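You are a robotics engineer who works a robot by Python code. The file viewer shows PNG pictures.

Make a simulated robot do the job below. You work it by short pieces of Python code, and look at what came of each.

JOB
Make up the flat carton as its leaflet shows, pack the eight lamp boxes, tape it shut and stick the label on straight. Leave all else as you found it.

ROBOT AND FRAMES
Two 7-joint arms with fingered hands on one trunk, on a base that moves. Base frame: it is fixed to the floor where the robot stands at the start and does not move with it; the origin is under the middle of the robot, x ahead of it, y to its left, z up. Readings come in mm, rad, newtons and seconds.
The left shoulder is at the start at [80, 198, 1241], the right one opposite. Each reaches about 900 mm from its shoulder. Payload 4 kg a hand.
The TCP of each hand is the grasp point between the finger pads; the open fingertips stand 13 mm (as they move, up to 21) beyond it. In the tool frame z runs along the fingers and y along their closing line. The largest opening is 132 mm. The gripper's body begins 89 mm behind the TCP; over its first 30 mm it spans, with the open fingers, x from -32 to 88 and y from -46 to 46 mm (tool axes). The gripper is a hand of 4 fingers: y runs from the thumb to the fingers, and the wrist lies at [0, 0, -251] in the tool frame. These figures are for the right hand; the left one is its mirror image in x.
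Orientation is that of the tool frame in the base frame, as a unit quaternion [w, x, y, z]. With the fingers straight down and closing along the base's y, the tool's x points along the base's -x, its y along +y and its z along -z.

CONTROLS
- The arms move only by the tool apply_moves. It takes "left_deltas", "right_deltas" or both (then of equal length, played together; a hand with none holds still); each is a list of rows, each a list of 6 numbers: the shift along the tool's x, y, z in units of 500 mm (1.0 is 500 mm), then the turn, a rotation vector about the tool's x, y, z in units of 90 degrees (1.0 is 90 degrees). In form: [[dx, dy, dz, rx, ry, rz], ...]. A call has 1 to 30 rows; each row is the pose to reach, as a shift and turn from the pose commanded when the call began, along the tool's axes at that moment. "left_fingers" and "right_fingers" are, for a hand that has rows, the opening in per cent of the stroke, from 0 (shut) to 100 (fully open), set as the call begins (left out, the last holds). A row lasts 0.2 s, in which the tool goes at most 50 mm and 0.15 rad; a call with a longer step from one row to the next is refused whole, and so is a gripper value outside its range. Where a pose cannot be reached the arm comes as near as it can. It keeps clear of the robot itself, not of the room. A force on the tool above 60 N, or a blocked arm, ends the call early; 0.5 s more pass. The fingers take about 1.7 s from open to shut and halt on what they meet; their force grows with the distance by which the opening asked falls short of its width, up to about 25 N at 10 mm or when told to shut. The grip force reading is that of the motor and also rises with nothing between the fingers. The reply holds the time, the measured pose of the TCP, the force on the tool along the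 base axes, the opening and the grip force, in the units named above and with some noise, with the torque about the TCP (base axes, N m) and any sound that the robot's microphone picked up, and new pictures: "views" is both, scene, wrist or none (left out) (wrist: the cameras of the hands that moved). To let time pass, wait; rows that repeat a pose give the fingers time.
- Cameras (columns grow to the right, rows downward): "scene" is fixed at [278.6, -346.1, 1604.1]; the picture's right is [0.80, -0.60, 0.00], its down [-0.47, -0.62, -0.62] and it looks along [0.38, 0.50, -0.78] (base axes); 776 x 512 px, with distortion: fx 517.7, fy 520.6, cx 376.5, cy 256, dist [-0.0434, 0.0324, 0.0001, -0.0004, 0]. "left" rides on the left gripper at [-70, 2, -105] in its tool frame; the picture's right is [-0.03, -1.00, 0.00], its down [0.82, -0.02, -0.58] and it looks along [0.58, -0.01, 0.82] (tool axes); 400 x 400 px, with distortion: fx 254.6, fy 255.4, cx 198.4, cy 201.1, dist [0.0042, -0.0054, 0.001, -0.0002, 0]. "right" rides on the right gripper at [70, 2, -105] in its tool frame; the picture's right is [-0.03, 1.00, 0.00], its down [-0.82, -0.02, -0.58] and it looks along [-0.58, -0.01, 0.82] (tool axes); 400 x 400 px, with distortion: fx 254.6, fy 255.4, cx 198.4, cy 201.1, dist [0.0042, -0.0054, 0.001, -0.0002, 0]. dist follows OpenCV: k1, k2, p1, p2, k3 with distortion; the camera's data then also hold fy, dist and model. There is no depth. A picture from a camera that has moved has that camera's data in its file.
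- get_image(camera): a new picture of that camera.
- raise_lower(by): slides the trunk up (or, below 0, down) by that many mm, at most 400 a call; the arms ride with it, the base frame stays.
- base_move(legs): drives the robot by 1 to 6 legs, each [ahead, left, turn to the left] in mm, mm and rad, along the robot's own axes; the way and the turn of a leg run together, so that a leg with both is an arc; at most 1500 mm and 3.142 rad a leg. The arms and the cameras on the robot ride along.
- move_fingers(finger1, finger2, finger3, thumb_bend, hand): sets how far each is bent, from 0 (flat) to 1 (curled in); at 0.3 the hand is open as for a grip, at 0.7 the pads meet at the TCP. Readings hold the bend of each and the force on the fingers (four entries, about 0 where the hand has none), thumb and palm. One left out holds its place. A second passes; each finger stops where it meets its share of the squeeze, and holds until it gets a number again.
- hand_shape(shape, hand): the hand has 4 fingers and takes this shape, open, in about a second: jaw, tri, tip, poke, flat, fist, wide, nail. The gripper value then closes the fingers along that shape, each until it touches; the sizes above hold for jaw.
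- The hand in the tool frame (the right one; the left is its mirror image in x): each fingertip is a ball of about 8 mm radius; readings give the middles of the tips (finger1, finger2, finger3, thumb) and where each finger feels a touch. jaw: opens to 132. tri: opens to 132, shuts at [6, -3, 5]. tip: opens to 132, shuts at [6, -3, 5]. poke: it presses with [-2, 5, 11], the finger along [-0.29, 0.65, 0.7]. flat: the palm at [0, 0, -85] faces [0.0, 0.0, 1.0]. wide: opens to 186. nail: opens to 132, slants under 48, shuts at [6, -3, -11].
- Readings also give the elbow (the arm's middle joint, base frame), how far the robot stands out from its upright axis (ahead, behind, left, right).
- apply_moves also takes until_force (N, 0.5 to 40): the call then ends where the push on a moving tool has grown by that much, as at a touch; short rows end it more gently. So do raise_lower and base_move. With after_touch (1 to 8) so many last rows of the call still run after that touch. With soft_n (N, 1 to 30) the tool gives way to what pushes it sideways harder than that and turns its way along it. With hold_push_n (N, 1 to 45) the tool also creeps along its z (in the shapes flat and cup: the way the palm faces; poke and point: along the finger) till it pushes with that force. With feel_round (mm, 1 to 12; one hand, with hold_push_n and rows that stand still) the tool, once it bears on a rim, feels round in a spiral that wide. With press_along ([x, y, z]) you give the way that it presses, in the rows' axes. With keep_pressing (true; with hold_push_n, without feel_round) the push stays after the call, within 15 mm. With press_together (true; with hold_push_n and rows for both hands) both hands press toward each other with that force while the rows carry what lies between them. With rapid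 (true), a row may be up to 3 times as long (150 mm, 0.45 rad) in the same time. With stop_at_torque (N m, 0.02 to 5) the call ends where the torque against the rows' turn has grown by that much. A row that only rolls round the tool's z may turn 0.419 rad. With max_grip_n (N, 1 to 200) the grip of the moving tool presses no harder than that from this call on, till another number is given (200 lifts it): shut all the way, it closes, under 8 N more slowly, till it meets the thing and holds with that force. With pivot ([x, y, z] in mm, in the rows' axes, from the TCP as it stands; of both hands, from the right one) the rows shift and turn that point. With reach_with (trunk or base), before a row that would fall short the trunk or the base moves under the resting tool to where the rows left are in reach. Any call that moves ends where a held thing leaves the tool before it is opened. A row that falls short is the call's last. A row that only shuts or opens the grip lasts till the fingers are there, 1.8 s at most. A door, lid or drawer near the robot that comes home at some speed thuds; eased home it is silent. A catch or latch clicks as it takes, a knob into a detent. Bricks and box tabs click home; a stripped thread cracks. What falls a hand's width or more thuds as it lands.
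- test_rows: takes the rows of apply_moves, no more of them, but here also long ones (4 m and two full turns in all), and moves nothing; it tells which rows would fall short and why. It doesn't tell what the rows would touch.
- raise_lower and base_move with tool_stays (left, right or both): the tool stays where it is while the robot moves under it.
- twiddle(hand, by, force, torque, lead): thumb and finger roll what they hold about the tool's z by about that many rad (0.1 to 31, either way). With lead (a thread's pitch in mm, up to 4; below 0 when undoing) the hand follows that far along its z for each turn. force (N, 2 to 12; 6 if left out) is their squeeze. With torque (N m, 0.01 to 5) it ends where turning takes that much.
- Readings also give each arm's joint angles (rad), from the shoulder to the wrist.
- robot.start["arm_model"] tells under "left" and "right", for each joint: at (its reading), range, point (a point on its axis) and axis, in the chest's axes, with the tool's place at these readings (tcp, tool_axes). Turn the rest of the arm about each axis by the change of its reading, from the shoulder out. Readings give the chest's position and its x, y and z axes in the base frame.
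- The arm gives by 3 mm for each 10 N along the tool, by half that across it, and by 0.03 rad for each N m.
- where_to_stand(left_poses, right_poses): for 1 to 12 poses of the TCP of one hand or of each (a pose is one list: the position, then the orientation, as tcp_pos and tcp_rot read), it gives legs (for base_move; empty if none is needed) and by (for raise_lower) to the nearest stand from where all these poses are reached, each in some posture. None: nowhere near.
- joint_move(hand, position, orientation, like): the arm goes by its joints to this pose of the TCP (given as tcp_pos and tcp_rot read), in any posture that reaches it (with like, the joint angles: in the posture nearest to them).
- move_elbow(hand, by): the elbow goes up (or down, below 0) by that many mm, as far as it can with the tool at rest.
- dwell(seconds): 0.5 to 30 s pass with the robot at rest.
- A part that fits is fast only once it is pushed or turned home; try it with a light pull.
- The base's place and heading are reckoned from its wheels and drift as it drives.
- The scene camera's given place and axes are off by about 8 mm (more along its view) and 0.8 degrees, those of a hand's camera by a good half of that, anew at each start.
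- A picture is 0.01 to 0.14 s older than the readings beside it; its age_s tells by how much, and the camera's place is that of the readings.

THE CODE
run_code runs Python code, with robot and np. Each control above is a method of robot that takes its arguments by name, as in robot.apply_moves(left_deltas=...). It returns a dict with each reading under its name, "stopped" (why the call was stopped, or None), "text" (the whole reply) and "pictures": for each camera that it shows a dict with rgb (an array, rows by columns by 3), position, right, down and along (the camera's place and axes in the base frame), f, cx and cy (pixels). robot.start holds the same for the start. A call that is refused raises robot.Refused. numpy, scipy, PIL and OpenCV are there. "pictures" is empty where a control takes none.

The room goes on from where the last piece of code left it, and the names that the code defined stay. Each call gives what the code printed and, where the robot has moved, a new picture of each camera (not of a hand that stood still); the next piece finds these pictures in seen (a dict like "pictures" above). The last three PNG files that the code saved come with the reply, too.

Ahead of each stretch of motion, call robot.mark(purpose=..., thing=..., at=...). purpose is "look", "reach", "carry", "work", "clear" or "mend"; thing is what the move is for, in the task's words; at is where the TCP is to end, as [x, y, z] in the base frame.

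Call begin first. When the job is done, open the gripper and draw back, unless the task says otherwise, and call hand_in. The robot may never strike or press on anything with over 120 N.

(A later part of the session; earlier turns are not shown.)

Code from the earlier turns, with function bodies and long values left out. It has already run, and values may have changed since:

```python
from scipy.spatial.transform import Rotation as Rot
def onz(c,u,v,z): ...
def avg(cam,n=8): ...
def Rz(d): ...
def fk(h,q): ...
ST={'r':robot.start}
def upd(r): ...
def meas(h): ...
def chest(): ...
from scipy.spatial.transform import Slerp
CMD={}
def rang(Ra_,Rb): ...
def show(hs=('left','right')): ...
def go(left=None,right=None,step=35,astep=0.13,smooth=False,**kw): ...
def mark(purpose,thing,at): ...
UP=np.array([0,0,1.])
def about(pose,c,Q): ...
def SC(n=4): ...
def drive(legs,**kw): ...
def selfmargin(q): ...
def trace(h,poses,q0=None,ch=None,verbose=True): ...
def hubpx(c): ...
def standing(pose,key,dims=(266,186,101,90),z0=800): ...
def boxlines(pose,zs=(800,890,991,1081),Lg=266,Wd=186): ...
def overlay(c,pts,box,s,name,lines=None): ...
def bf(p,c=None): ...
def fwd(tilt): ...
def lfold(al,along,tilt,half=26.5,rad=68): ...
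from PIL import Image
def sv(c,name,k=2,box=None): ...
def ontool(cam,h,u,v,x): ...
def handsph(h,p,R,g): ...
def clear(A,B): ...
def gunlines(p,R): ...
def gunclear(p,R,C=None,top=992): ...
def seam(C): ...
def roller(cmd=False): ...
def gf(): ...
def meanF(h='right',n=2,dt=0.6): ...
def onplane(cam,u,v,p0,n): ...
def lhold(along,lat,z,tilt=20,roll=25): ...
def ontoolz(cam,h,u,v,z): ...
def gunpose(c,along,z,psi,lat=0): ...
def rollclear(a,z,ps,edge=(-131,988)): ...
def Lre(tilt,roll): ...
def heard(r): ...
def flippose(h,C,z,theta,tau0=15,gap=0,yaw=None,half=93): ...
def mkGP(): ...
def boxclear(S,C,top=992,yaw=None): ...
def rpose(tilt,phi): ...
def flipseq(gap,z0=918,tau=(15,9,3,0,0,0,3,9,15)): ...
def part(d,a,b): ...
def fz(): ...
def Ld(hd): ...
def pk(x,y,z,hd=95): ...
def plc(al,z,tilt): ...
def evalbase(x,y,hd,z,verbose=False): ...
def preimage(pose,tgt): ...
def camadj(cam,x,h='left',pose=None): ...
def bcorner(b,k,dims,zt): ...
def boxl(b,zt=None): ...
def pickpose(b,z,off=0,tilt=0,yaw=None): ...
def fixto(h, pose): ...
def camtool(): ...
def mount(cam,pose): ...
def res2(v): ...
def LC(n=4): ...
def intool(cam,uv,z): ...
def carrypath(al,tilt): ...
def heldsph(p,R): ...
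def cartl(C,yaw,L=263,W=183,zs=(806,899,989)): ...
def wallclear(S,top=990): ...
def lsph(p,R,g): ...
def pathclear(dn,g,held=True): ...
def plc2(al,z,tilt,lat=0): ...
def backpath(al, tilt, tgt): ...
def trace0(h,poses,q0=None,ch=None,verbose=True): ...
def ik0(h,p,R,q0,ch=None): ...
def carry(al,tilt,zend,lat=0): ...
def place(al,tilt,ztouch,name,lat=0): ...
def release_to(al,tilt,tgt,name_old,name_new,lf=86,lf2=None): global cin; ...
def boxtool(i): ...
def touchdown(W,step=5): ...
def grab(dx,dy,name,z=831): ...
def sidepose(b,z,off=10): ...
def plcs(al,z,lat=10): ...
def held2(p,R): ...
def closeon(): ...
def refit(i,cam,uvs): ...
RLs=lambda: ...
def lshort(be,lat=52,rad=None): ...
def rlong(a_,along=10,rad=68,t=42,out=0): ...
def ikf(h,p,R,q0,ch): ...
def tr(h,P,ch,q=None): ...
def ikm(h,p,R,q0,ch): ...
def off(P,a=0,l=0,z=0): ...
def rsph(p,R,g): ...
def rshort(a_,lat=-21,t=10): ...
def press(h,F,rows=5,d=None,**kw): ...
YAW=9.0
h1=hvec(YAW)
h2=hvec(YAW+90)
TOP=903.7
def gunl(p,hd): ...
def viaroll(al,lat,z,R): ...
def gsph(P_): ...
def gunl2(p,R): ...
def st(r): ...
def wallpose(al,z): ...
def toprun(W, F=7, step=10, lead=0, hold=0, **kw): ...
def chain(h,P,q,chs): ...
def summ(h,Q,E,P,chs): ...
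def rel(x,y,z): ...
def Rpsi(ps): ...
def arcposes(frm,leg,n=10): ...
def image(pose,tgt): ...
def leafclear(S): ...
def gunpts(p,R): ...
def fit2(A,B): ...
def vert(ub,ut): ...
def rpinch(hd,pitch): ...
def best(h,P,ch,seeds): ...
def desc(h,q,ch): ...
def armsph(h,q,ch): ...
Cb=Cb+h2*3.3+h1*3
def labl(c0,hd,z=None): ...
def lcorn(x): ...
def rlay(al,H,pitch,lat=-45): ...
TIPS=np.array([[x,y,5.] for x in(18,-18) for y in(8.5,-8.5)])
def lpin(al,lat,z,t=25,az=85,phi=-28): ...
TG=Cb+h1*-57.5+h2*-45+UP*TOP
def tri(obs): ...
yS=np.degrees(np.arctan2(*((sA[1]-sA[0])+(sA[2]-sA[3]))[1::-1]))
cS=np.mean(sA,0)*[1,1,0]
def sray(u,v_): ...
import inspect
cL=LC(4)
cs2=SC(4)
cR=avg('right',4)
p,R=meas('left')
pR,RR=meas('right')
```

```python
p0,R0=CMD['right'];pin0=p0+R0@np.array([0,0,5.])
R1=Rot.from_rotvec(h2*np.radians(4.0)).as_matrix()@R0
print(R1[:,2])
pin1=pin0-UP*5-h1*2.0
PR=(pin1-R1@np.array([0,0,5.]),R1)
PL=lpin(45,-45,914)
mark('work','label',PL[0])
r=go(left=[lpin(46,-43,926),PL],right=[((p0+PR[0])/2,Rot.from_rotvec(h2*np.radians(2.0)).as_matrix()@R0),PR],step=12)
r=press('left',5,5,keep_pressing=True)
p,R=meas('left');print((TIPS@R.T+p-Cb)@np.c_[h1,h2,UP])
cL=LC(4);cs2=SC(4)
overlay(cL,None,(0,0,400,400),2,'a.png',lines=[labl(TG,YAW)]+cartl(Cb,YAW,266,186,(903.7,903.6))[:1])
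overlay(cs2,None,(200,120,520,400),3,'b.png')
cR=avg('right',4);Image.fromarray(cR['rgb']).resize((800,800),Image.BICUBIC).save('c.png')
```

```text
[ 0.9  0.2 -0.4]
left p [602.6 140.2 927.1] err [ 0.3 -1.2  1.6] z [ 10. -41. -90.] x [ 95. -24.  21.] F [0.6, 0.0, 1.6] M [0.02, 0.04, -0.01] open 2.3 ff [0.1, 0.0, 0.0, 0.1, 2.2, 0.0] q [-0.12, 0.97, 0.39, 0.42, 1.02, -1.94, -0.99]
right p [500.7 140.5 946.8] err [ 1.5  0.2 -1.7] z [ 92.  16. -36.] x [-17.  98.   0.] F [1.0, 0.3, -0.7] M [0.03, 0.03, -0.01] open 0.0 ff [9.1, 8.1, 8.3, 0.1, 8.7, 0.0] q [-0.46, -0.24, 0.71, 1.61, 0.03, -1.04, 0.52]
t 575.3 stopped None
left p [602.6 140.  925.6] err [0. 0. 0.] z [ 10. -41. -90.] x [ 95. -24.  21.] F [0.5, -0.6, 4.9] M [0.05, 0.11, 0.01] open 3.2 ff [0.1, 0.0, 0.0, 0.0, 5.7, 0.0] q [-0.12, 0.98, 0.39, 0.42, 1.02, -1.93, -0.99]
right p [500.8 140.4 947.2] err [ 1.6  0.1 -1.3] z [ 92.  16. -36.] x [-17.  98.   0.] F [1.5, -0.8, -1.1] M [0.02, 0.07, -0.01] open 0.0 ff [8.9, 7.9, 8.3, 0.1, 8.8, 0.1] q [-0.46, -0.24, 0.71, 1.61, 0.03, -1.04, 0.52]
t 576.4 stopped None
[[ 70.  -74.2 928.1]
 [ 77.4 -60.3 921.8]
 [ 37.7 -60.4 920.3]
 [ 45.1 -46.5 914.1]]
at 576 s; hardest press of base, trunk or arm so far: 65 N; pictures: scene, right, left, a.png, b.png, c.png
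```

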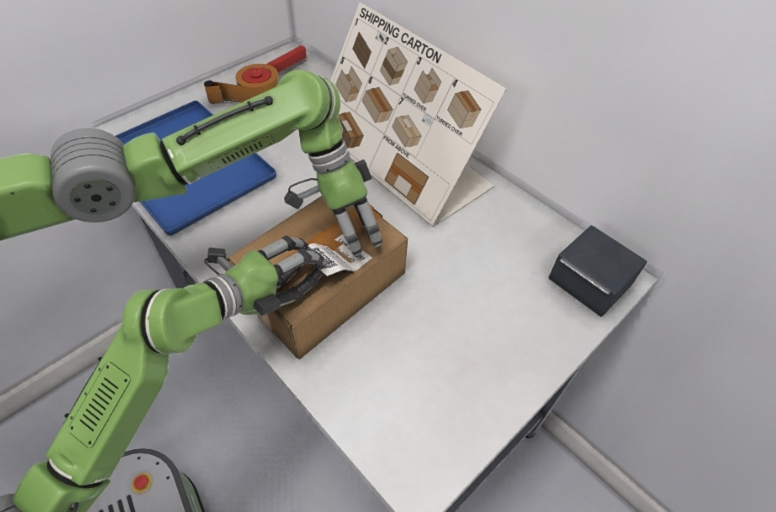

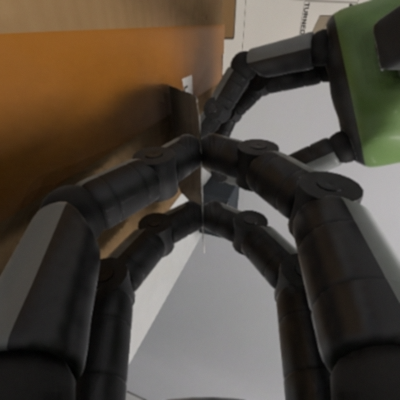

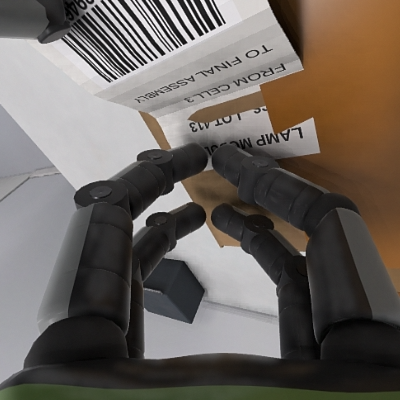

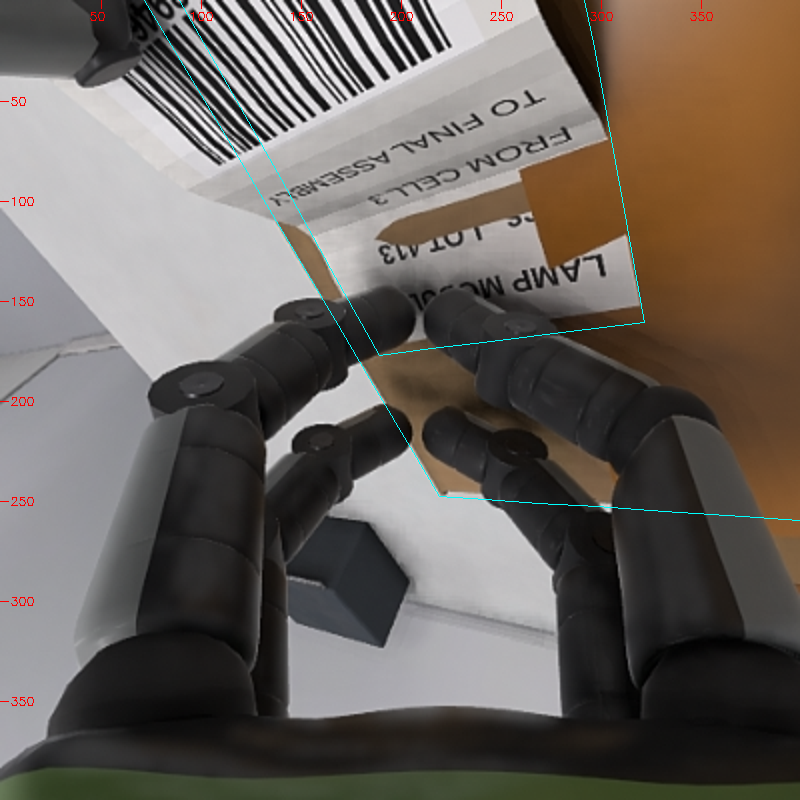

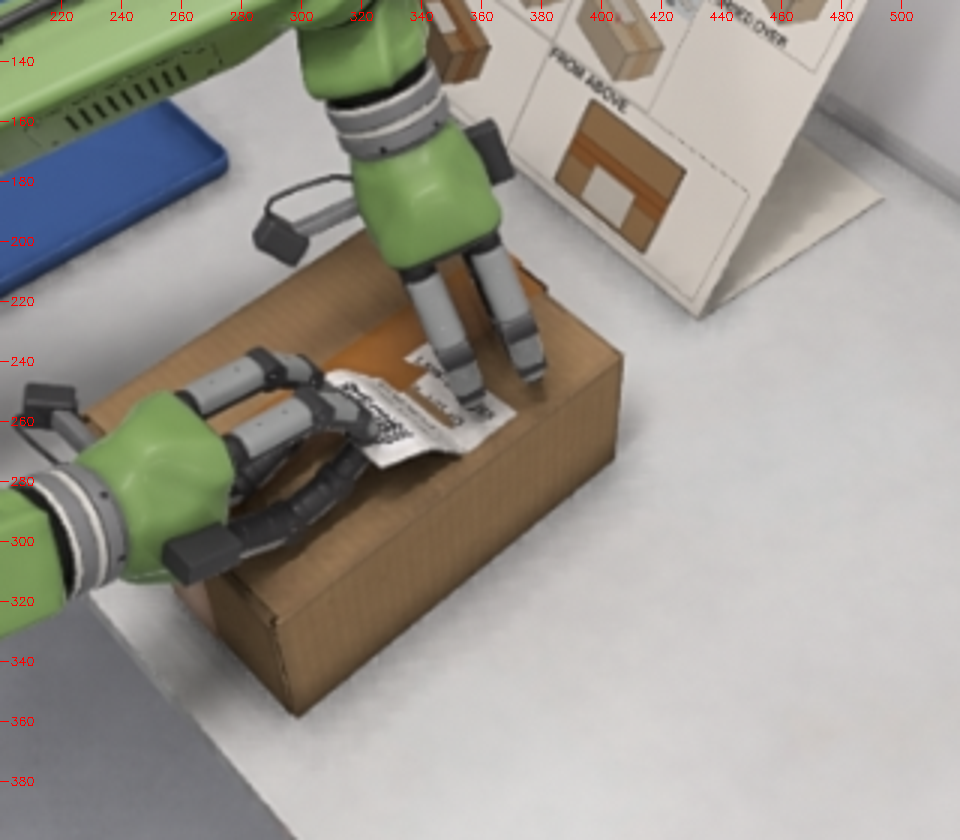

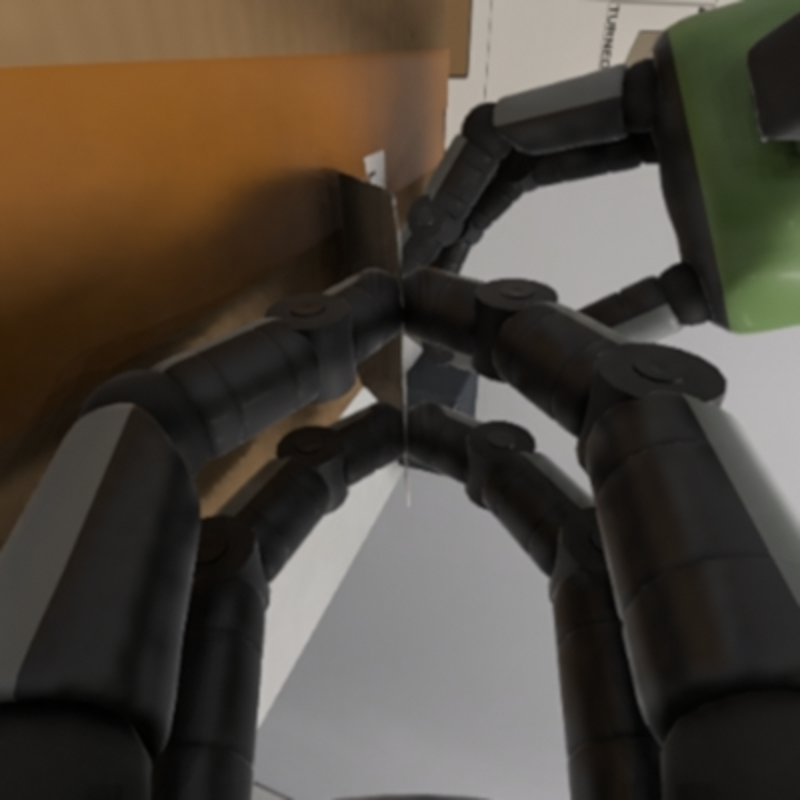

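```python
print([ (j['range']) for j in robot.start['arm_model']['left']['joints']] if 'joints' in robot.start['arm_model']['left'] else robot.start['arm_model']['left'])
p0,R0=CMD['right']
PB=(p0-R0[:,2]*48,R0)
mark('clear','label',PB[0])
r=go(right=[(p0,R0)],rf=15,hold=1,quiet=True)
r=go(right=[(p0-R0[:,2]*15,R0),PB],step=17)
show()
cL=LC(4);cs2=SC(4)
overlay(cL,None,(0,0,400,400),2,'a.png',lines=[labl(TG,YAW)]+cartl(Cb,YAW,266,186,(903.7,903.6))[:1])
overlay(cs2,None,(200,120,520,400),3,'b.png')
cR=avg('right',4);Image.fromarray(cR['rgb']).resize((800,800),Image.BICUBIC).save('c.png')
```

```text
{'at': [0.3927, -0.60441, 1.65998, 0.9622, 1.15995, -2.71294, 2.33822], 'range': [[-1.8675, 1.8675], [-1.15192, 2.16421], [-0.45379, 1.65806], [0.03491, 2.56563], [-2.86234, 2.86234], [-2.86234, 2.86234], [-3.00197, 3.00197]], 'point': [[78.7, 197.1, 100.3], [78.8, 197.1, 0.3], [-9.2, 160.6, -138.0], [142.3, 223.4, -189.2], [238.0, 263.0, -179.4], [410.7, 334.6, -89.5], [410.8, 334.6, -159.5]], 'axis': [[-0.0009, -0.0003, 1.0], [0.3827, -0.9239, 0.0], [0.3827, -0.9239, 0.0], [0.3827, -0.9239, 0.0], [-0.8327, -0.3449, -0.4332], [-0.6019, -0.6236, 0.4989], [-0.0013, -0.0009, 1.0]], 'slides': [False, False, False, False, False, False, False], 'tcp': [411.1, 334.8, -340.9], 'tool_axes': [[-1.0, 0.0001, -0.0013], [0.0001, 1.0, 0.0009], [0.0013, 0.0009, -1.0]]}
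right p [454.5 132.7 963.9] err [-0.6  0.2 -1.8] z [ 92.  16. -36.] x [-17.  98.   0.] F [0.5, -0.3, 0.6] M [-0.02, 0.02, -0.04] open 10.2 ff [0.1, 0.0, 0.8, 0.0, 0.5, 0.1] q [-0.49, -0.39, 0.77, 1.77, 0.04, -1.13, 0.55]
t 579.4 stopped None
left p [603.  138.9 926.8] err [ 0.4 -1.1  1.2] z [ 10. -41. -90.] x [ 95. -24.  21.] F [1.0, -0.7, 4.2] M [0.07, 0.04, -0.01] open 3.2 ff [0.1, 0.0, 0.0, 0.0, 4.9, 0.0] q [-0.12, 0.97, 0.4, 0.42, 1.02, -1.94, -0.99]
right p [454.5 132.7 963.9] err [-0.6  0.2 -1.8] z [ 92.  16. -36.] x [-17.  98.   0.] F [0.5, -0.3, 0.6] M [-0.02, 0.02, -0.04] open 10.2 ff [0.1, 0.0, 0.8, 0.0, 0.5, 0.1] q [-0.49, -0.39, 0.77, 1.77, 0.04, -1.13, 0.55]
t 579.4 stopped None
at 579 s; hardest press of base, trunk or arm so far: 65 N; pictures: scene, right, a.png, b.png, c.png
```

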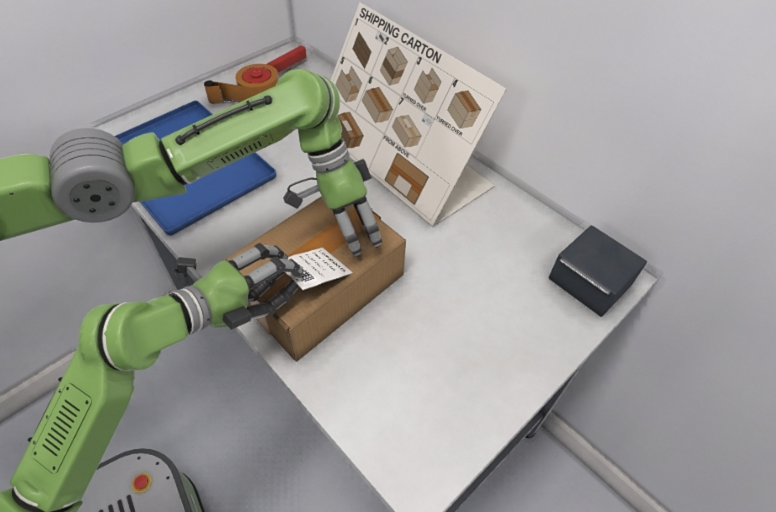

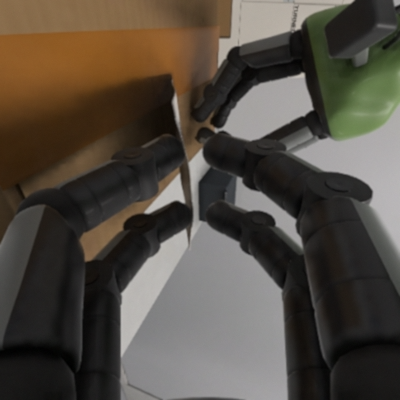

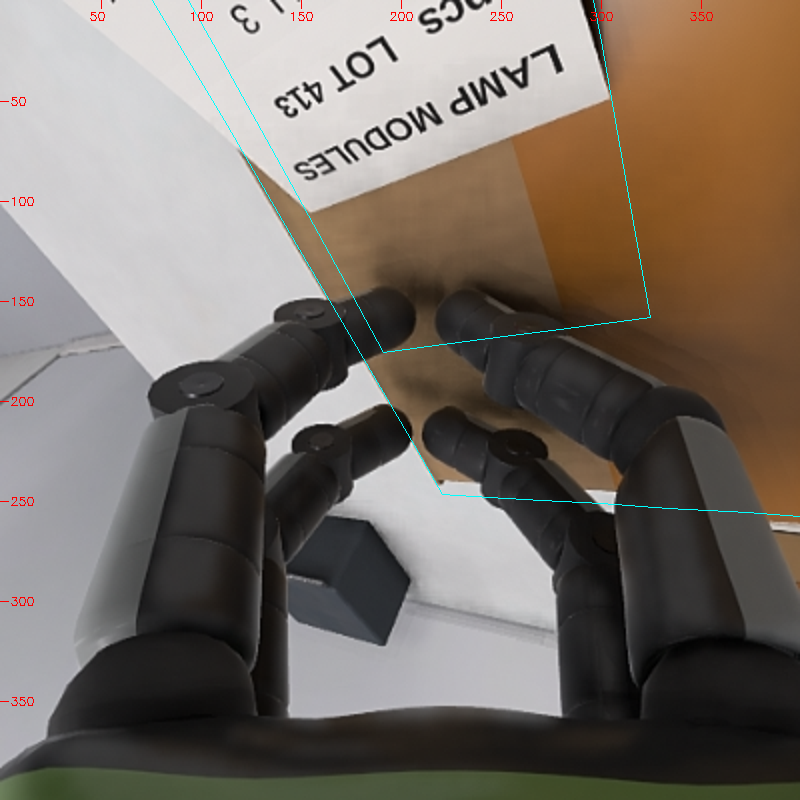

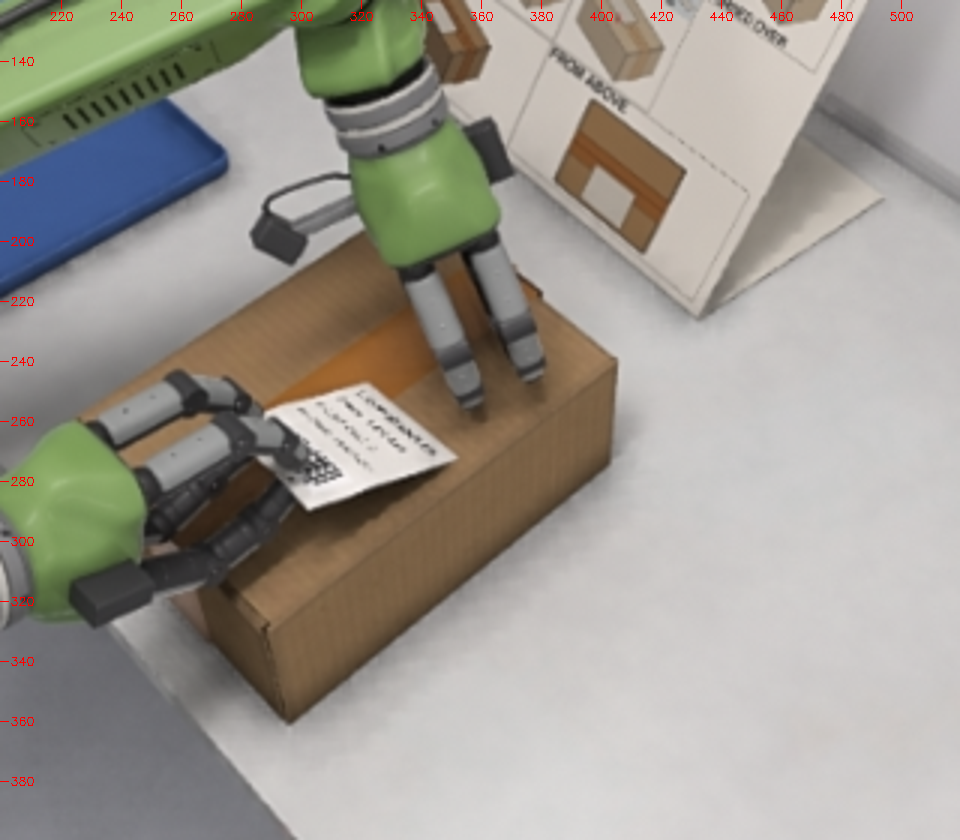

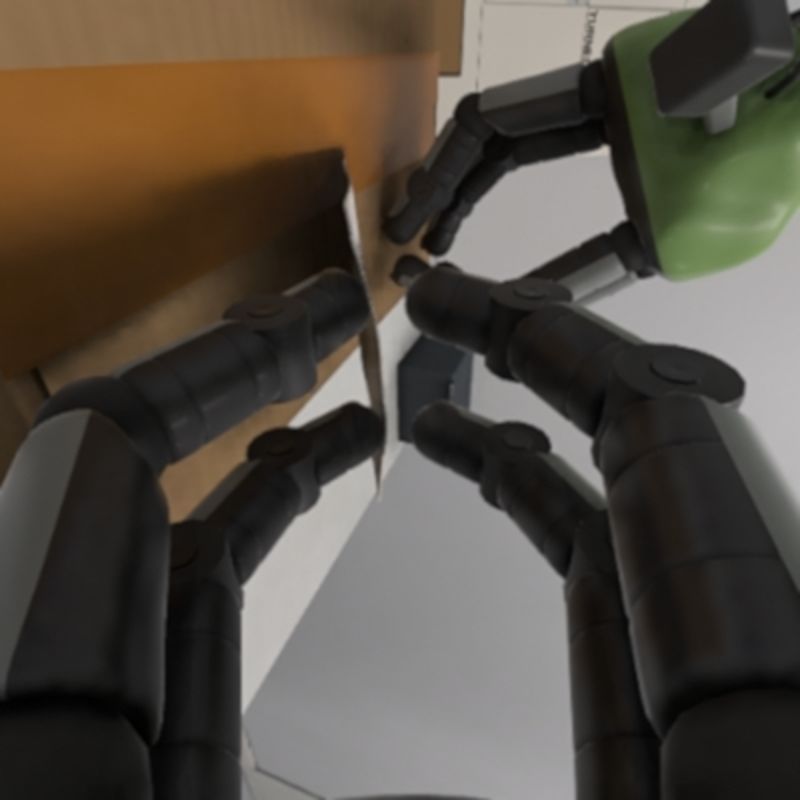

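```python
print(r['text'])
r2=robot.get_image(camera='right');print(r2['text'])
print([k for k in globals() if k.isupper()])
```

```text
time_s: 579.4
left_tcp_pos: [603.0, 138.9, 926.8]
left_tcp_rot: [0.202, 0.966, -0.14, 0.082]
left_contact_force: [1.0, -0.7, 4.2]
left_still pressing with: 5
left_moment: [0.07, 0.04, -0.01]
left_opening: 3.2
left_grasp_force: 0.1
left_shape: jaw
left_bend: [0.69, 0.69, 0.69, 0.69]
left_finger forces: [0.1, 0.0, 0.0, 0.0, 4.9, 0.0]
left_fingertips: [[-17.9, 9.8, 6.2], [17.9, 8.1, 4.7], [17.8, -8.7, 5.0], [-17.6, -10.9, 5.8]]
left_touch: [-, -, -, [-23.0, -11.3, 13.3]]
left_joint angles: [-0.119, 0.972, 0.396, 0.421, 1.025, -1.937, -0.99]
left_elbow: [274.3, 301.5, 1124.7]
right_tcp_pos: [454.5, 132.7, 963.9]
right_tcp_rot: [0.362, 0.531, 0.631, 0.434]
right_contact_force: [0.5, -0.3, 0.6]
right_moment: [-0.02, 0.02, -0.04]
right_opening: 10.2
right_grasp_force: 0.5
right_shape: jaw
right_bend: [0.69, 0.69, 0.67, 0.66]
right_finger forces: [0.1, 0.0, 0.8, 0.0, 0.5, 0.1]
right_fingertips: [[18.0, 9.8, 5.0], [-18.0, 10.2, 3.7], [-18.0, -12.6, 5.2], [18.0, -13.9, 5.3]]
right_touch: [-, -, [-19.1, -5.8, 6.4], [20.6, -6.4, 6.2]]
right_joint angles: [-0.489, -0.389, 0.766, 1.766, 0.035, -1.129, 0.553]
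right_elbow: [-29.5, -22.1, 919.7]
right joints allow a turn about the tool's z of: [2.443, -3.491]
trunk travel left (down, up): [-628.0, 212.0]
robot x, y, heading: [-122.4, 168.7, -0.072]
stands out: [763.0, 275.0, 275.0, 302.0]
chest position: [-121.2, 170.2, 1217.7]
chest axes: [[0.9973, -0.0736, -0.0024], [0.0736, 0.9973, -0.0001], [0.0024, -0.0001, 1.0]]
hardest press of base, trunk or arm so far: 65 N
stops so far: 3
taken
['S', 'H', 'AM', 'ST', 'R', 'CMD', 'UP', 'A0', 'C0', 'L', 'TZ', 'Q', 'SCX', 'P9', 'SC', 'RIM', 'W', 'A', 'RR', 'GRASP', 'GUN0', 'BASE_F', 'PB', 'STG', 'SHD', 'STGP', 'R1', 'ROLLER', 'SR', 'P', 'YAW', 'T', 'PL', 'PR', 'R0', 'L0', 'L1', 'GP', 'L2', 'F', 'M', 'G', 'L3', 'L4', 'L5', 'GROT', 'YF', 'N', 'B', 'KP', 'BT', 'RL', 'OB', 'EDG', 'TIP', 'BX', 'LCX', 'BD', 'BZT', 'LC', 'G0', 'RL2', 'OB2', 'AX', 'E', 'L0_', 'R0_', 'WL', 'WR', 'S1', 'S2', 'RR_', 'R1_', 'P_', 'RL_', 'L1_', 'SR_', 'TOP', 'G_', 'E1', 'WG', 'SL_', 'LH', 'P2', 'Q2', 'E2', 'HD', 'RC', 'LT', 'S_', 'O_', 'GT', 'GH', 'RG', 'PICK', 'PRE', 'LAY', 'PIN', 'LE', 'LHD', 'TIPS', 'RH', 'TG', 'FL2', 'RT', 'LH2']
at 579 s; hardest press of base, trunk or arm so far: 65 N; pictures: none, as the robot has not moved
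```

```python
r=upd(robot.dwell(seconds=0.5))
for l in r['text'].split('\n'):
    if l.startswith('right') or l.startswith('time') or 'force' in l: print(l)
cR=avg('right',6);overlay(cR,None,(100,40,300,280),4,'c.png')
cs2=SC(6);overlay(cs2,None,(240,200,420,370),5,'b.png')
```

```text
time_s: 579.9
left_contact_force: [0.7, 1.2, 3.3]
left_mean force: [1.55, 0.31, 4.2]
left_grasp_force: 0.1
left_finger forces: [0.0, 0.1, 0.0, 0.0, 4.1, 0.0]
right_tcp_pos: [454.5, 132.7, 964.1]
right_tcp_rot: [0.362, 0.531, 0.631, 0.434]
right_contact_force: [1.6, 0.7, -0.4]
right_mean force: [-0.18, 0.18, -0.05]
right_moment: [0.0, 0.0, 0.01]
right_opening: 11.0
right_grasp_force: 0.5
right_shape: jaw
right_bend: [0.69, 0.68, 0.67, 0.66]
right_finger forces: [0.1, 0.0, 0.7, 0.0, 0.4, 0.0]
right_fingertips: [[18.0, 9.8, 5.0], [-18.1, 11.1, 5.6], [-18.0, -12.6, 5.2], [18.0, -13.9, 5.3]]
right_touch: [-, -, [-18.8, -5.7, 6.6], [19.9, -6.8, 6.0]]
right_joint angles: [-0.489, -0.389, 0.766, 1.766, 0.035, -1.129, 0.553]
right_elbow: [-29.5, -22.1, 919.7]
at 580 s; hardest press of base, trunk or arm so far: 65 N; pictures: scene, c.png, b.png
```

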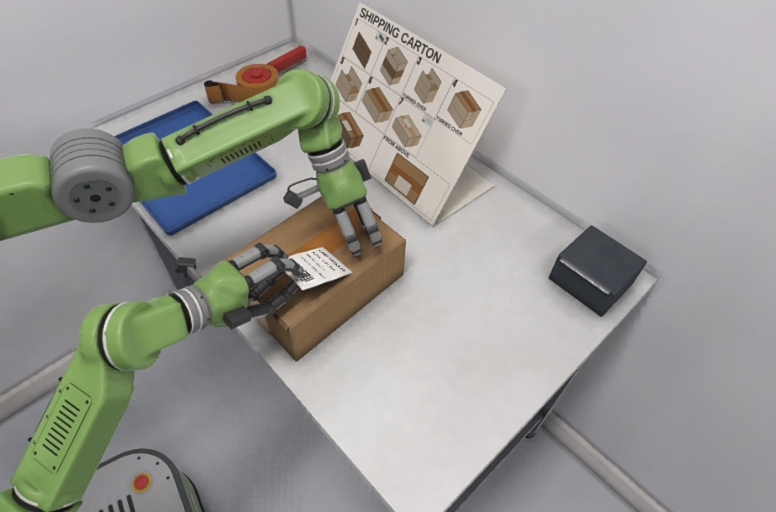

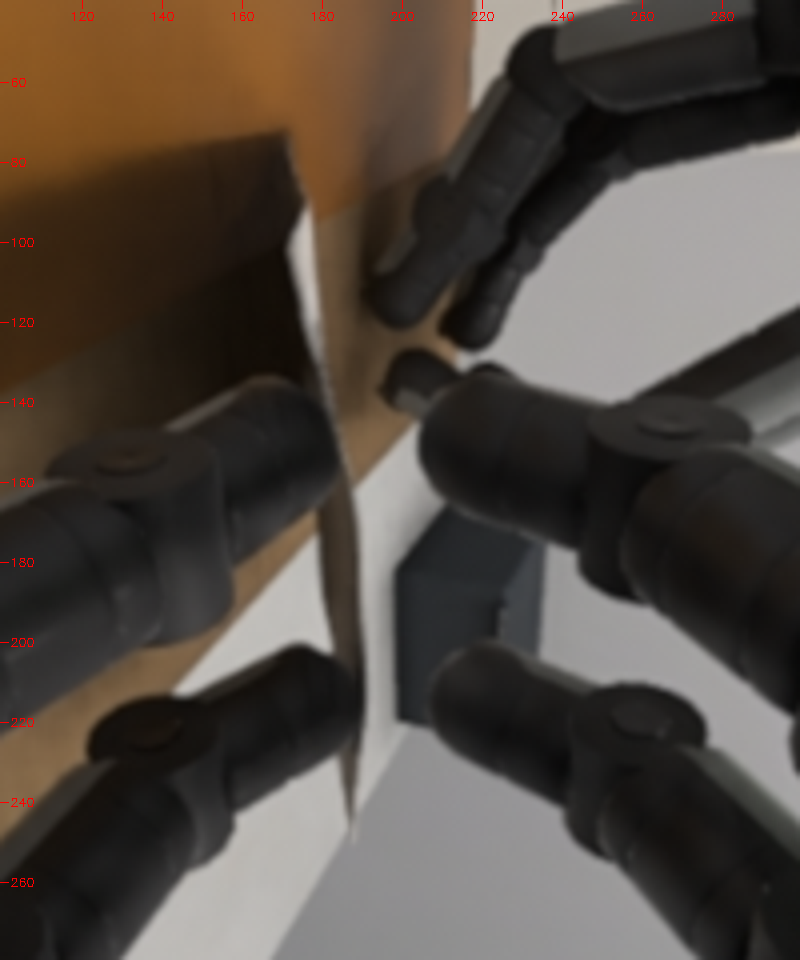

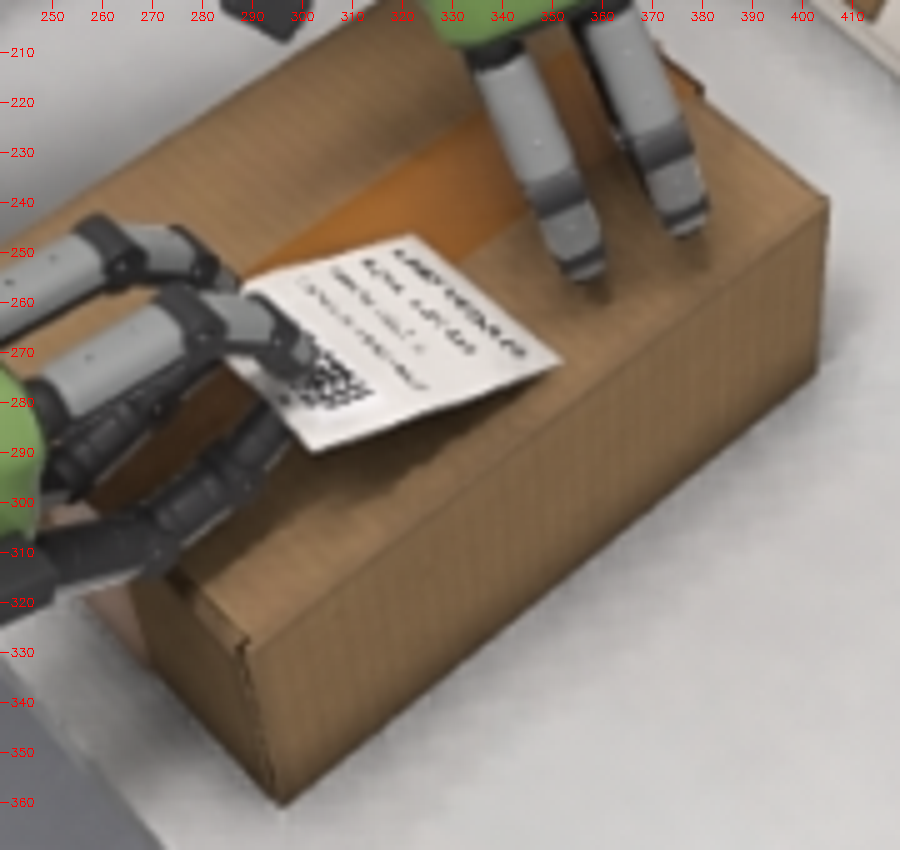

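```python
import types
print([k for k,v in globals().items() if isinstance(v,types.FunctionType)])
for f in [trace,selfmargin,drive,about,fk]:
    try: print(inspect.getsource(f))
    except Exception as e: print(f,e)
cL=LC(6)
overlay(cL,None,(100,0,400,300),3.2,'a.png',lines=[labl(TG,YAW)]+cartl(Cb,YAW,266,186,(903.7,903.6))[:1])
for uv in [(407.3,238.3),(405.3,239.8),(299,358.5),(296.3,360.8),(292,326.5),(289.5,329)]:
    o,d=sray(*uv);z=903.7 if uv[1]<350 else 800;P=o+d*(z-o[2])/d[2];print(uv,bf(P,Cb))
```

```text
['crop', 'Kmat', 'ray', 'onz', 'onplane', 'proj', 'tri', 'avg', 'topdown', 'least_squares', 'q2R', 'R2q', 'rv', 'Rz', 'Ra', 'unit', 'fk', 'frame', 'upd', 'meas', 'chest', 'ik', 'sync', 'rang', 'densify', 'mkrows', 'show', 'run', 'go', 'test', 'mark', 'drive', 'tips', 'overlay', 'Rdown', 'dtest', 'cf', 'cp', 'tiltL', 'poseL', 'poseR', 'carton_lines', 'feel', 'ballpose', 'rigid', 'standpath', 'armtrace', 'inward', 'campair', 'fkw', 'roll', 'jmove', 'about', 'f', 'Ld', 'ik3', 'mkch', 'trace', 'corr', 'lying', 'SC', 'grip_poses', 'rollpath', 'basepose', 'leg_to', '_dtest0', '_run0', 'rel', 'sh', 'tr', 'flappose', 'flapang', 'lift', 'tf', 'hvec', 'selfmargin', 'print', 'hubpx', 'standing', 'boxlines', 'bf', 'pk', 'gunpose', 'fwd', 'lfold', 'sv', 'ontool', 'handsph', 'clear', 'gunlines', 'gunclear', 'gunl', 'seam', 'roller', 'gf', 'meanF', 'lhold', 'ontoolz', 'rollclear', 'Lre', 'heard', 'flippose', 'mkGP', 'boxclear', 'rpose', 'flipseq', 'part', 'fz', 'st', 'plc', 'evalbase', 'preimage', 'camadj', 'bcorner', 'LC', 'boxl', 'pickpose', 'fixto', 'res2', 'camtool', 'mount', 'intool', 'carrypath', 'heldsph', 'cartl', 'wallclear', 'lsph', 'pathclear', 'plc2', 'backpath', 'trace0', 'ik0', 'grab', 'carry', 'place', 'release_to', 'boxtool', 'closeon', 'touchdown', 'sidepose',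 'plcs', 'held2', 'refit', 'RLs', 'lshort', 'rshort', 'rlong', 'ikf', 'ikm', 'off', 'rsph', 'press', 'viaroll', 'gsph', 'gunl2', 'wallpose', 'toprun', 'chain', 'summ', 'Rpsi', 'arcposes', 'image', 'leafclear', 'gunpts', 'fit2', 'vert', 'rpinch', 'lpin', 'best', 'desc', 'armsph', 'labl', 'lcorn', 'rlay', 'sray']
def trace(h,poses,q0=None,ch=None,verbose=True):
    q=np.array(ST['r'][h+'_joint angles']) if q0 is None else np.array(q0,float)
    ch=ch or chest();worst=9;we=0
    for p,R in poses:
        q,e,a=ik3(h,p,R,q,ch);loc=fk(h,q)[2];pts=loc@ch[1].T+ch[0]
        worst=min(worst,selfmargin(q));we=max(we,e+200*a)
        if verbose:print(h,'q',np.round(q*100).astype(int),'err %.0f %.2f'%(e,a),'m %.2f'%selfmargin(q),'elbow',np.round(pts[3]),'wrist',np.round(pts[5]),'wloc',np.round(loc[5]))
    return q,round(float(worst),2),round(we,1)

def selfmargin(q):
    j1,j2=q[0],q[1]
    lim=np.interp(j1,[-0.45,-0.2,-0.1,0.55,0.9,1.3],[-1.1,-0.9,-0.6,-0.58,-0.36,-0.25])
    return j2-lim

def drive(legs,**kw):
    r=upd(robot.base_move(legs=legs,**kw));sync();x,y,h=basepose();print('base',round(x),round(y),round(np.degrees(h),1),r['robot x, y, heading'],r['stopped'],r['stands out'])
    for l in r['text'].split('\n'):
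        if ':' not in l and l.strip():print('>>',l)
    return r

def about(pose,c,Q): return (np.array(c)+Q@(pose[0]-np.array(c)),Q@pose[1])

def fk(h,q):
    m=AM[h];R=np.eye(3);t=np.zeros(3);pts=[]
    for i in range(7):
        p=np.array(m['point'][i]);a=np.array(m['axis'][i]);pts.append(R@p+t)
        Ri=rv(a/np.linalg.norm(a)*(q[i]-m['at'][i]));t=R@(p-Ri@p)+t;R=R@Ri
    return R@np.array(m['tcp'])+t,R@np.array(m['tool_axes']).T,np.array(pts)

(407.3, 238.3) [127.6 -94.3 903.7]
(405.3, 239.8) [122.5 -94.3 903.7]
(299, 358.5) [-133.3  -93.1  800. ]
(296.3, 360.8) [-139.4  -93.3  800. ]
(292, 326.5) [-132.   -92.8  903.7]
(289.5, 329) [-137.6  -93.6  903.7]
at 580 s; hardest press of base, trunk or arm so far: 65 N; pictures: a.png
```

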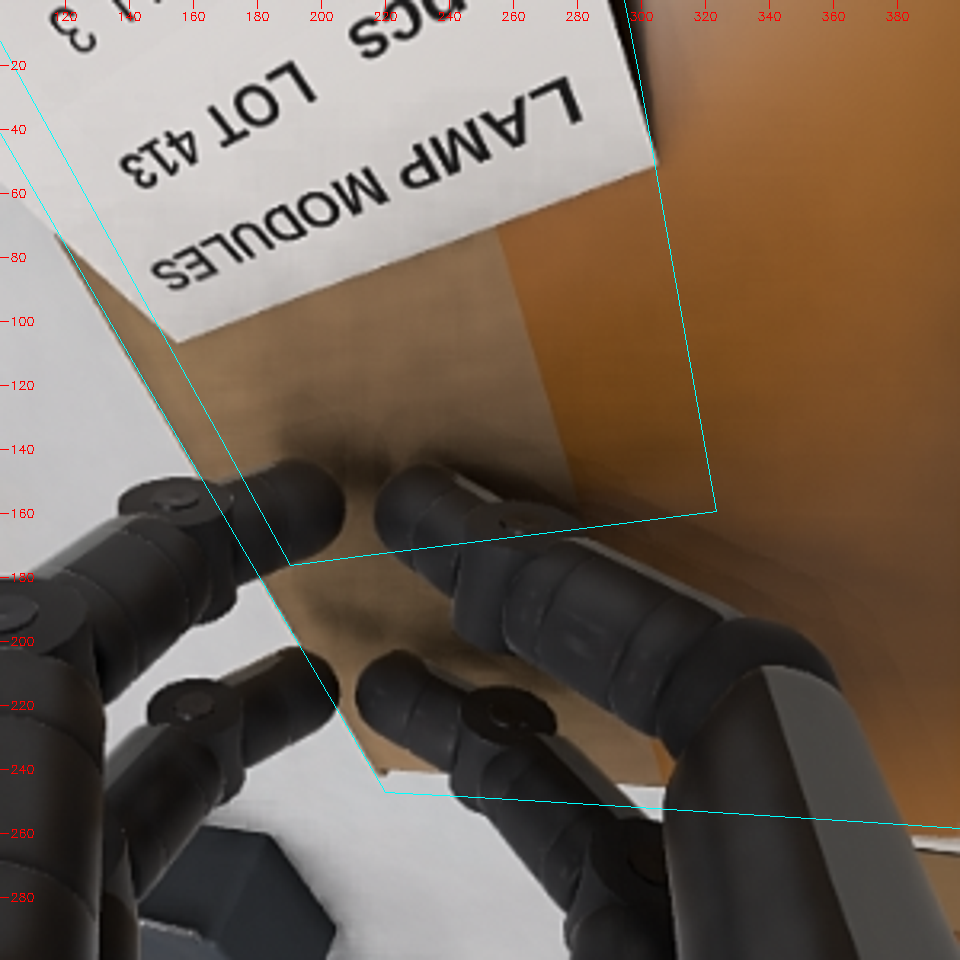

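```python
print(bf(onz(cL,219,241,903.7),Cb),bf(onz(cL,304.5,50.5,903.7),Cb),bf(onz(cL,155,106.5,903.7),Cb),bf(onz(cL,255,70,903.7),Cb),bf(onz(cL,279,155,903.7),Cb))
Cb_old=Cb.copy();cS_old=cS.copy()
ch=chest()
def Ropen(P,g): return (P[0]+P[1][:,1]*(g-8),P[1])
res=[]
Rc=rlay(-46,22,45,-44)
qL=np.array(ST['r']['left_joint angles']);R0L=CMD['left'][1]
for t in (0,15,25,35,45):
  for az in ((90,) if t==0 else (60,90,120,150)):
    for phi in (-30,-60,-90,-120,-150,180):
      try:
        A=lpin(-5,-45,913,t,az,phi);B=lpin(33,-45,913,t,az,phi)
      except Exception as e: continue
      c1=clear(rsph(*Rc,8),lsph(*A,8))[0];c2=clear(rsph(*Ropen(Rc,30),30),lsph(*B,8))[0];c3=clear(rsph(*Ropen(Rc,30),30),lsph(*A,8))[0]
      if c1<5 or c2<8: continue
      q=qL
      for s in np.linspace(0,1,6)[1:]:
          Rm=Slerp([0,1],Rot.from_matrix([R0L,B[1]]))(s).as_matrix()
          q,e=ikf('left',B[0],Rm,q,ch)
      print(t,az,phi,'clr',c1,c2,c3,'e %.0f'%e,desc('left',q,ch),'rot %.0f'%np.degrees(rang(R0L,B[1])))
tr('right',[rlay(-45,46,17,-44),rlay(-47,34,30,-44),Rc,Ropen(Rc,30),off(Ropen(Rc,30),-50,0,10)],ch)
```

```text
[125.1 -90.6 903.7] [ 10.5  -5.9 903.7] [ 11.8 -82.  903.7] [ 11.2 -25.3 903.7] [ 53.5 -25.5 903.7]
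0 90 180 clr 13.8 21.3 -11.4 e 57 q [ -27  118  -21  105  109 -262 -300] m 2.14 elb [ 268.  255. 1089.] rot 155
15 60 180 clr 5.6 12.5 -22.1 e 55 q [ -22  107  -21  128  117 -257 -300] m 1.99 elb [ 257.  274. 1056.] rot 155
15 90 180 clr 13.4 22.1 -10.5 e 57 q [ -19  111  -21  119  128 -259 -300] m 1.98 elb [ 266.  282. 1067.] rot 154
25 90 180 clr 13.4 20.4 -16.0 e 61 q [ -14  106  -21  127  139 -255 -300] m 1.77 elb [ 262.  300. 1052.] rot 154
35 90 180 clr 13.6 20.6 -14.8 e 70 q [  -8  101  -21  134  148 -249 -300] m 1.61 elb [ 256.  316. 1038.] rot 154
45 90 -30 clr 6.2 10.0 -16.8 e 0 q [   0   76   50   51  137 -189 -105] m 1.36 elb [ 258.  341. 1079.] rot 21
45 90 180 clr 13.9 22.1 -8.5 e 82 q [  -4   97  -21  140  156 -242 -300] m 1.56 elb [ 249.  330. 1024.] rot 154
45 120 -60 clr 5.2 9.3 -15.7 e 27 q [  -1  141  -21   33  141 -200 -153] m 2.01 elb [ 306.  333. 1162.] rot 35
45 150 -90 clr 6.7 12.4 -17.0 e 74 q [  -7  144  -21   33  140 -222 -177] m 2.04 elb [ 305.  314. 1174.] rot 61
right [-50. -44. 951.] q [-47 -27  68 164  -7 -94  55] e 0 m 0.83 elb [ -8. -12. 916.] wr [ 257.  100. 1025.]
right [-51. -44. 940.] q [ -46  -22   80  156   15 -131   58] e 0 m 0.88 elb [ 21.  -1. 933.] wr [ 278.  103. 1066.]
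right [-50. -44. 929.] q [ -44   -9   91  136   37 -169   68] e 0 m 1.00 elb [ 66.  14. 962.] wr [ 319.  110. 1107.]
right [-34. -44. 945.] q [ -43   -2   91  131   38 -171   68] e 0 m 1.06 elb [ 83.  19. 972.] wr [ 335.  112. 1123.]
right [-84. -44. 955.] q [ -45  -19  100  147   41 -182   74] e 0 m 0.91 elb [ 48.   9. 962.] wr [ 285.  104. 1133.]
at 580 s; hardest press of base, trunk or arm so far: 65 N; pictures: none, as the robot has not moved
```

```python
Cb=Cb_old-h1*7;cS=cS_old+Rz(yS-YAW)@(-h1*7)
o,d=sray(405.3,239.8);print(bf(o+d*(903.7-o[2])/d[2],Cb))
TG=Cb-h1*57.5-h2*45.5+UP*TOP
def rl(al,H,pitch,lat=-43.5):
    R=rpinch(YAW+0.3,pitch);return (Cb+h1*al+h2*lat+UP*(TOP+H)-R@np.array([0,0,5.]),R)
print('CMD head',np.degrees(np.arctan2(CMD['right'][1][1,2],CMD['right'][1][0,2])))
Rc=rl(-44,23,42)
print('R clear',boxclear(rsph(*Rc,8),Cb,904),boxclear(rsph(*Ropen(Rc,28),28),Cb,904))
out=[]
for t in (35,40,45,50):
  for az in (70,80,90,100,110):
    for phi in (-15,-30,-45,-60):
      A=lpin(2,-45,913,t,az,phi);B=lpin(30,-45,913,t,az,phi)
      c1=clear(rsph(*Rc,8),lsph(*A,8))[0];c2=clear(rsph(*Ropen(Rc,28),28),lsph(*B,8))[0];c3=clear(rsph(*Ropen(Rc,28),28),lsph(*lpin(18,-45,913,t,az,phi),8))[0]
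      if c1<10 or c2<12: continue
      q,e=ikf('left',*lpin(45,-45,930,t,az,phi),qL,ch)
      S=lsph(*A,8);S=S[[i for i in range(len(S)) if i>=60 or i%15>=4]]
      print(t,az,phi,'clr',c1,c2,c3,'box',boxclear(S,Cb,904),'e %.0f'%e,desc('left',q,ch),'tips',np.round(np.sort((TIPS@A[1].T)[:,2])-np.min((TIPS@A[1].T)[:,2])))
```

```text
[129.5 -94.3 903.7]
CMD head 10.024339335012039
R clear 6 6
35 100 -15 clr 14.9 15.5 3.7 box 8 e 0 q [  -4  118   21   27  123 -192  -89] m 1.77 elb [ 296.  324. 1157.] tips [ 0.  1. 10. 11.]
40 90 -15 clr 14.3 13.4 2.2 box 6 e 0 q [  -2   85   51   42  129 -191  -83] m 1.45 elb [ 268.  334. 1107.] tips [ 0.  5. 11. 15.]
40 100 -15 clr 15.5 16.9 5.4 box 6 e 0 q [  -1  116   21   27  131 -191  -93] m 1.75 elb [ 296.  333. 1151.] tips [ 0.  2. 11. 12.]
40 110 -30 clr 12.6 14.0 2.8 box 6 e 11 q [  -2  144  -21   33  132 -193 -116] m 2.04 elb [ 307.  330. 1174.] tips [ 0.  3. 11. 14.]
45 90 -15 clr 15.2 15.2 4.2 box 3 e 0 q [   1   81   52   44  137 -189  -86] m 1.41 elb [ 265.  343. 1096.] tips [ 0.  5. 12. 17.]
45 100 -15 clr 16.1 18.8 7.6 box 3 e 0 q [   2  115   18   27  140 -190  -97] m 1.75 elb [ 296.  342. 1145.] tips [ 0.  2. 12. 14.]
45 100 -30 clr 12.6 13.4 3.0 box 4 e 0 q [   1  112   21   31  141 -193 -113] m 1.71 elb [ 294.  341. 1138.] tips [ 0.  6. 12. 18.]
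45 110 -30 clr 13.5 16.8 5.9 box 3 e 13 q [   1  142  -21   33  140 -193 -118] m 2.02 elb [ 307.  339. 1167.] tips [ 0.  3. 12. 15.]
45 110 -45 clr 10.7 12.1 2.3 box 4 e 11 q [   0  143  -21   33  141 -194 -137] m 2.02 elb [ 307.  338. 1168.] tips [ 0.  8. 11. 19.]
50 80 -15 clr 14.3 12.2 2.8 box 1 e 0 q [   2   58   62   68  135 -180  -83] m 1.18 elb [ 233.  348. 1049.] tips [ 0.  8. 12. 20.]
50 90 -15 clr 15.9 17.2 6.8 box 1 e 0 q [   4   78   51   45  144 -186  -89] m 1.38 elb [ 261.  351. 1087.] tips [ 0.  5. 13. 18.]
50 100 -15 clr 16.7 20.8 10.1 box 1 e 0 q [   4  117   12   27  148 -189 -102] m 1.77 elb [ 298.  350. 1141.] tips [ 0.  2. 13. 15.]
50 100 -30 clr 13.6 14.9 4.5 box 1 e 0 q [   4  113   16   30  149 -191 -116] m 1.73 elb [ 295.  349. 1134.] tips [ 0.  6. 13. 19.]
50 110 -30 clr 14.6 19.2 8.8 box 1 e 16 q [   3  140  -21   33  148 -193 -120] m 2.00 elb [ 306.  347. 1160.] tips [ 0.  3. 13. 16.]
50 110 -45 clr 12.0 12.8 2.1 box 1 e 15 q [   3  140  -21   33  149 -194 -137] m 2.00 elb [ 306.  346. 1160.] tips [ 0.  8. 12. 20.]
at 580 s; hardest press of base, trunk or arm so far: 65 N; pictures: none, as the robot has not moved
```

```python
p0,R0=CMD['right']
CMD['left']=(meas('left')[0],CMD['left'][1])
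LHv=lpin(38,-42,948,38,94,-10)
tr('left',[LHv,lpin(4,-45,913,38,98,-9)],ch)
mark('mend','label',LHv[0])
mid=(CMD['left'][0]+UP*16,CMD['left'][1])
r=go(left=[mid,LHv],right=[(p0,R0),(p0,R0)],rf=0,lf=0,step=16,astep=0.1)
def rl(al,H,pitch,lat=-43.5):
    R=rpinch(10.0,pitch);return (Cb+h1*al+h2*lat+UP*(TOP+H)-R@np.array([0,0,5.]),R)
print('pinch now',bf(p0+R0[:,2]*5,Cb))
PA=rl(-41,57,17)
mark('mend','label',PA[0])
r=go(right=[rl(-76,66,18,-43),rl(-55,64,17),PA],step=14,smooth=True)
show()
cL=LC(4);cs2=SC(4)
overlay(cL,None,(0,0,400,400),2,'a.png',lines=[labl(TG,YAW)]+cartl(Cb,YAW,264,184,(903.7,903.6))[:1])
overlay(cs2,None,(240,200,420,370),5,'b.png')
cR=avg('right',4);overlay(cR,None,(100,40,300,280),4,'c.png')
```

```text
left [ 55. -48. 958.] q [  -2   91   55   32  130 -198  -73] e 0 m 1.50 elb [ 274.  332. 1130.] wr [ 578.  303. 1156.]
left [ 21. -51. 922.] q [  -4   72   67   38  133 -202  -69] e 0 m 1.32 elb [ 252.  329. 1096.] wr [ 556.  295. 1120.]
left p [591.4 148.7 955.5] err [-0.2  0.  -2.6] z [  5. -62. -79.] x [100.   2.   5.] F [0.8, 0.0, 0.5] M [0.0, 0.01, 0.01] open 0.0 ff [0.0, 0.0, 0.0, 0.0, 0.1, 0.0] q [-0.02, 0.9, 0.54, 0.33, 1.31, -1.98, -0.73]
right p [454.6 133.  964.1] err [-0.5  0.5 -1.6] z [ 92.  16. -36.] x [-17.  98.   0.] F [-0.3, 0.7, 1.1] M [-0.01, -0.02, 0.03] open 7.7 ff [5.5, 5.8, 4.7, 0.1, 4.6, 0.0] q [-0.49, -0.39, 0.77, 1.77, 0.04, -1.13, 0.55]
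t 581.4 stopped None
pinch now [-77.8 -42.5 963.9]
right p [491.  136.9 961.8] err [-0.5 -0.3 -0.4] z [ 94.  17. -30.] x [-17.  98.  -0.] F [0.8, 0.5, 0.5] M [0.01, 0.01, 0.02] open 7.6 ff [5.7, 5.8, 4.9, 0.0, 4.6, 0.0] q [-0.46, -0.29, 0.7, 1.66, -0.02, -0.97, 0.5]
t 582.7 stopped None
left p [591.2 148.8 955. ] err [-0.4  0.1 -3.1] z [  5. -62. -79.] x [100.   2.   5.] F [-0.1, -0.1, 0.9] M [0.0, 0.0, 0.01] open 0.0 ff [0.1, 0.1, 0.1, 0.1, 0.0, 0.0] q [-0.02, 0.9, 0.55, 0.33, 1.31, -1.98, -0.73]
right p [491.  136.9 961.8] err [-0.5 -0.3 -0.4] z [ 94.  17. -30.] x [-17.  98.  -0.] F [0.8, 0.5, 0.5] M [0.01, 0.01, 0.02] open 7.6 ff [5.7, 5.8, 4.9, 0.0, 4.6, 0.0] q [-0.46, -0.29, 0.7, 1.66, -0.02, -0.97, 0.5]
t 582.7 stopped None
at 583 s; hardest press of base, trunk or arm so far: 65 N; pictures: scene, right, left, a.png, b.png, c.png
```

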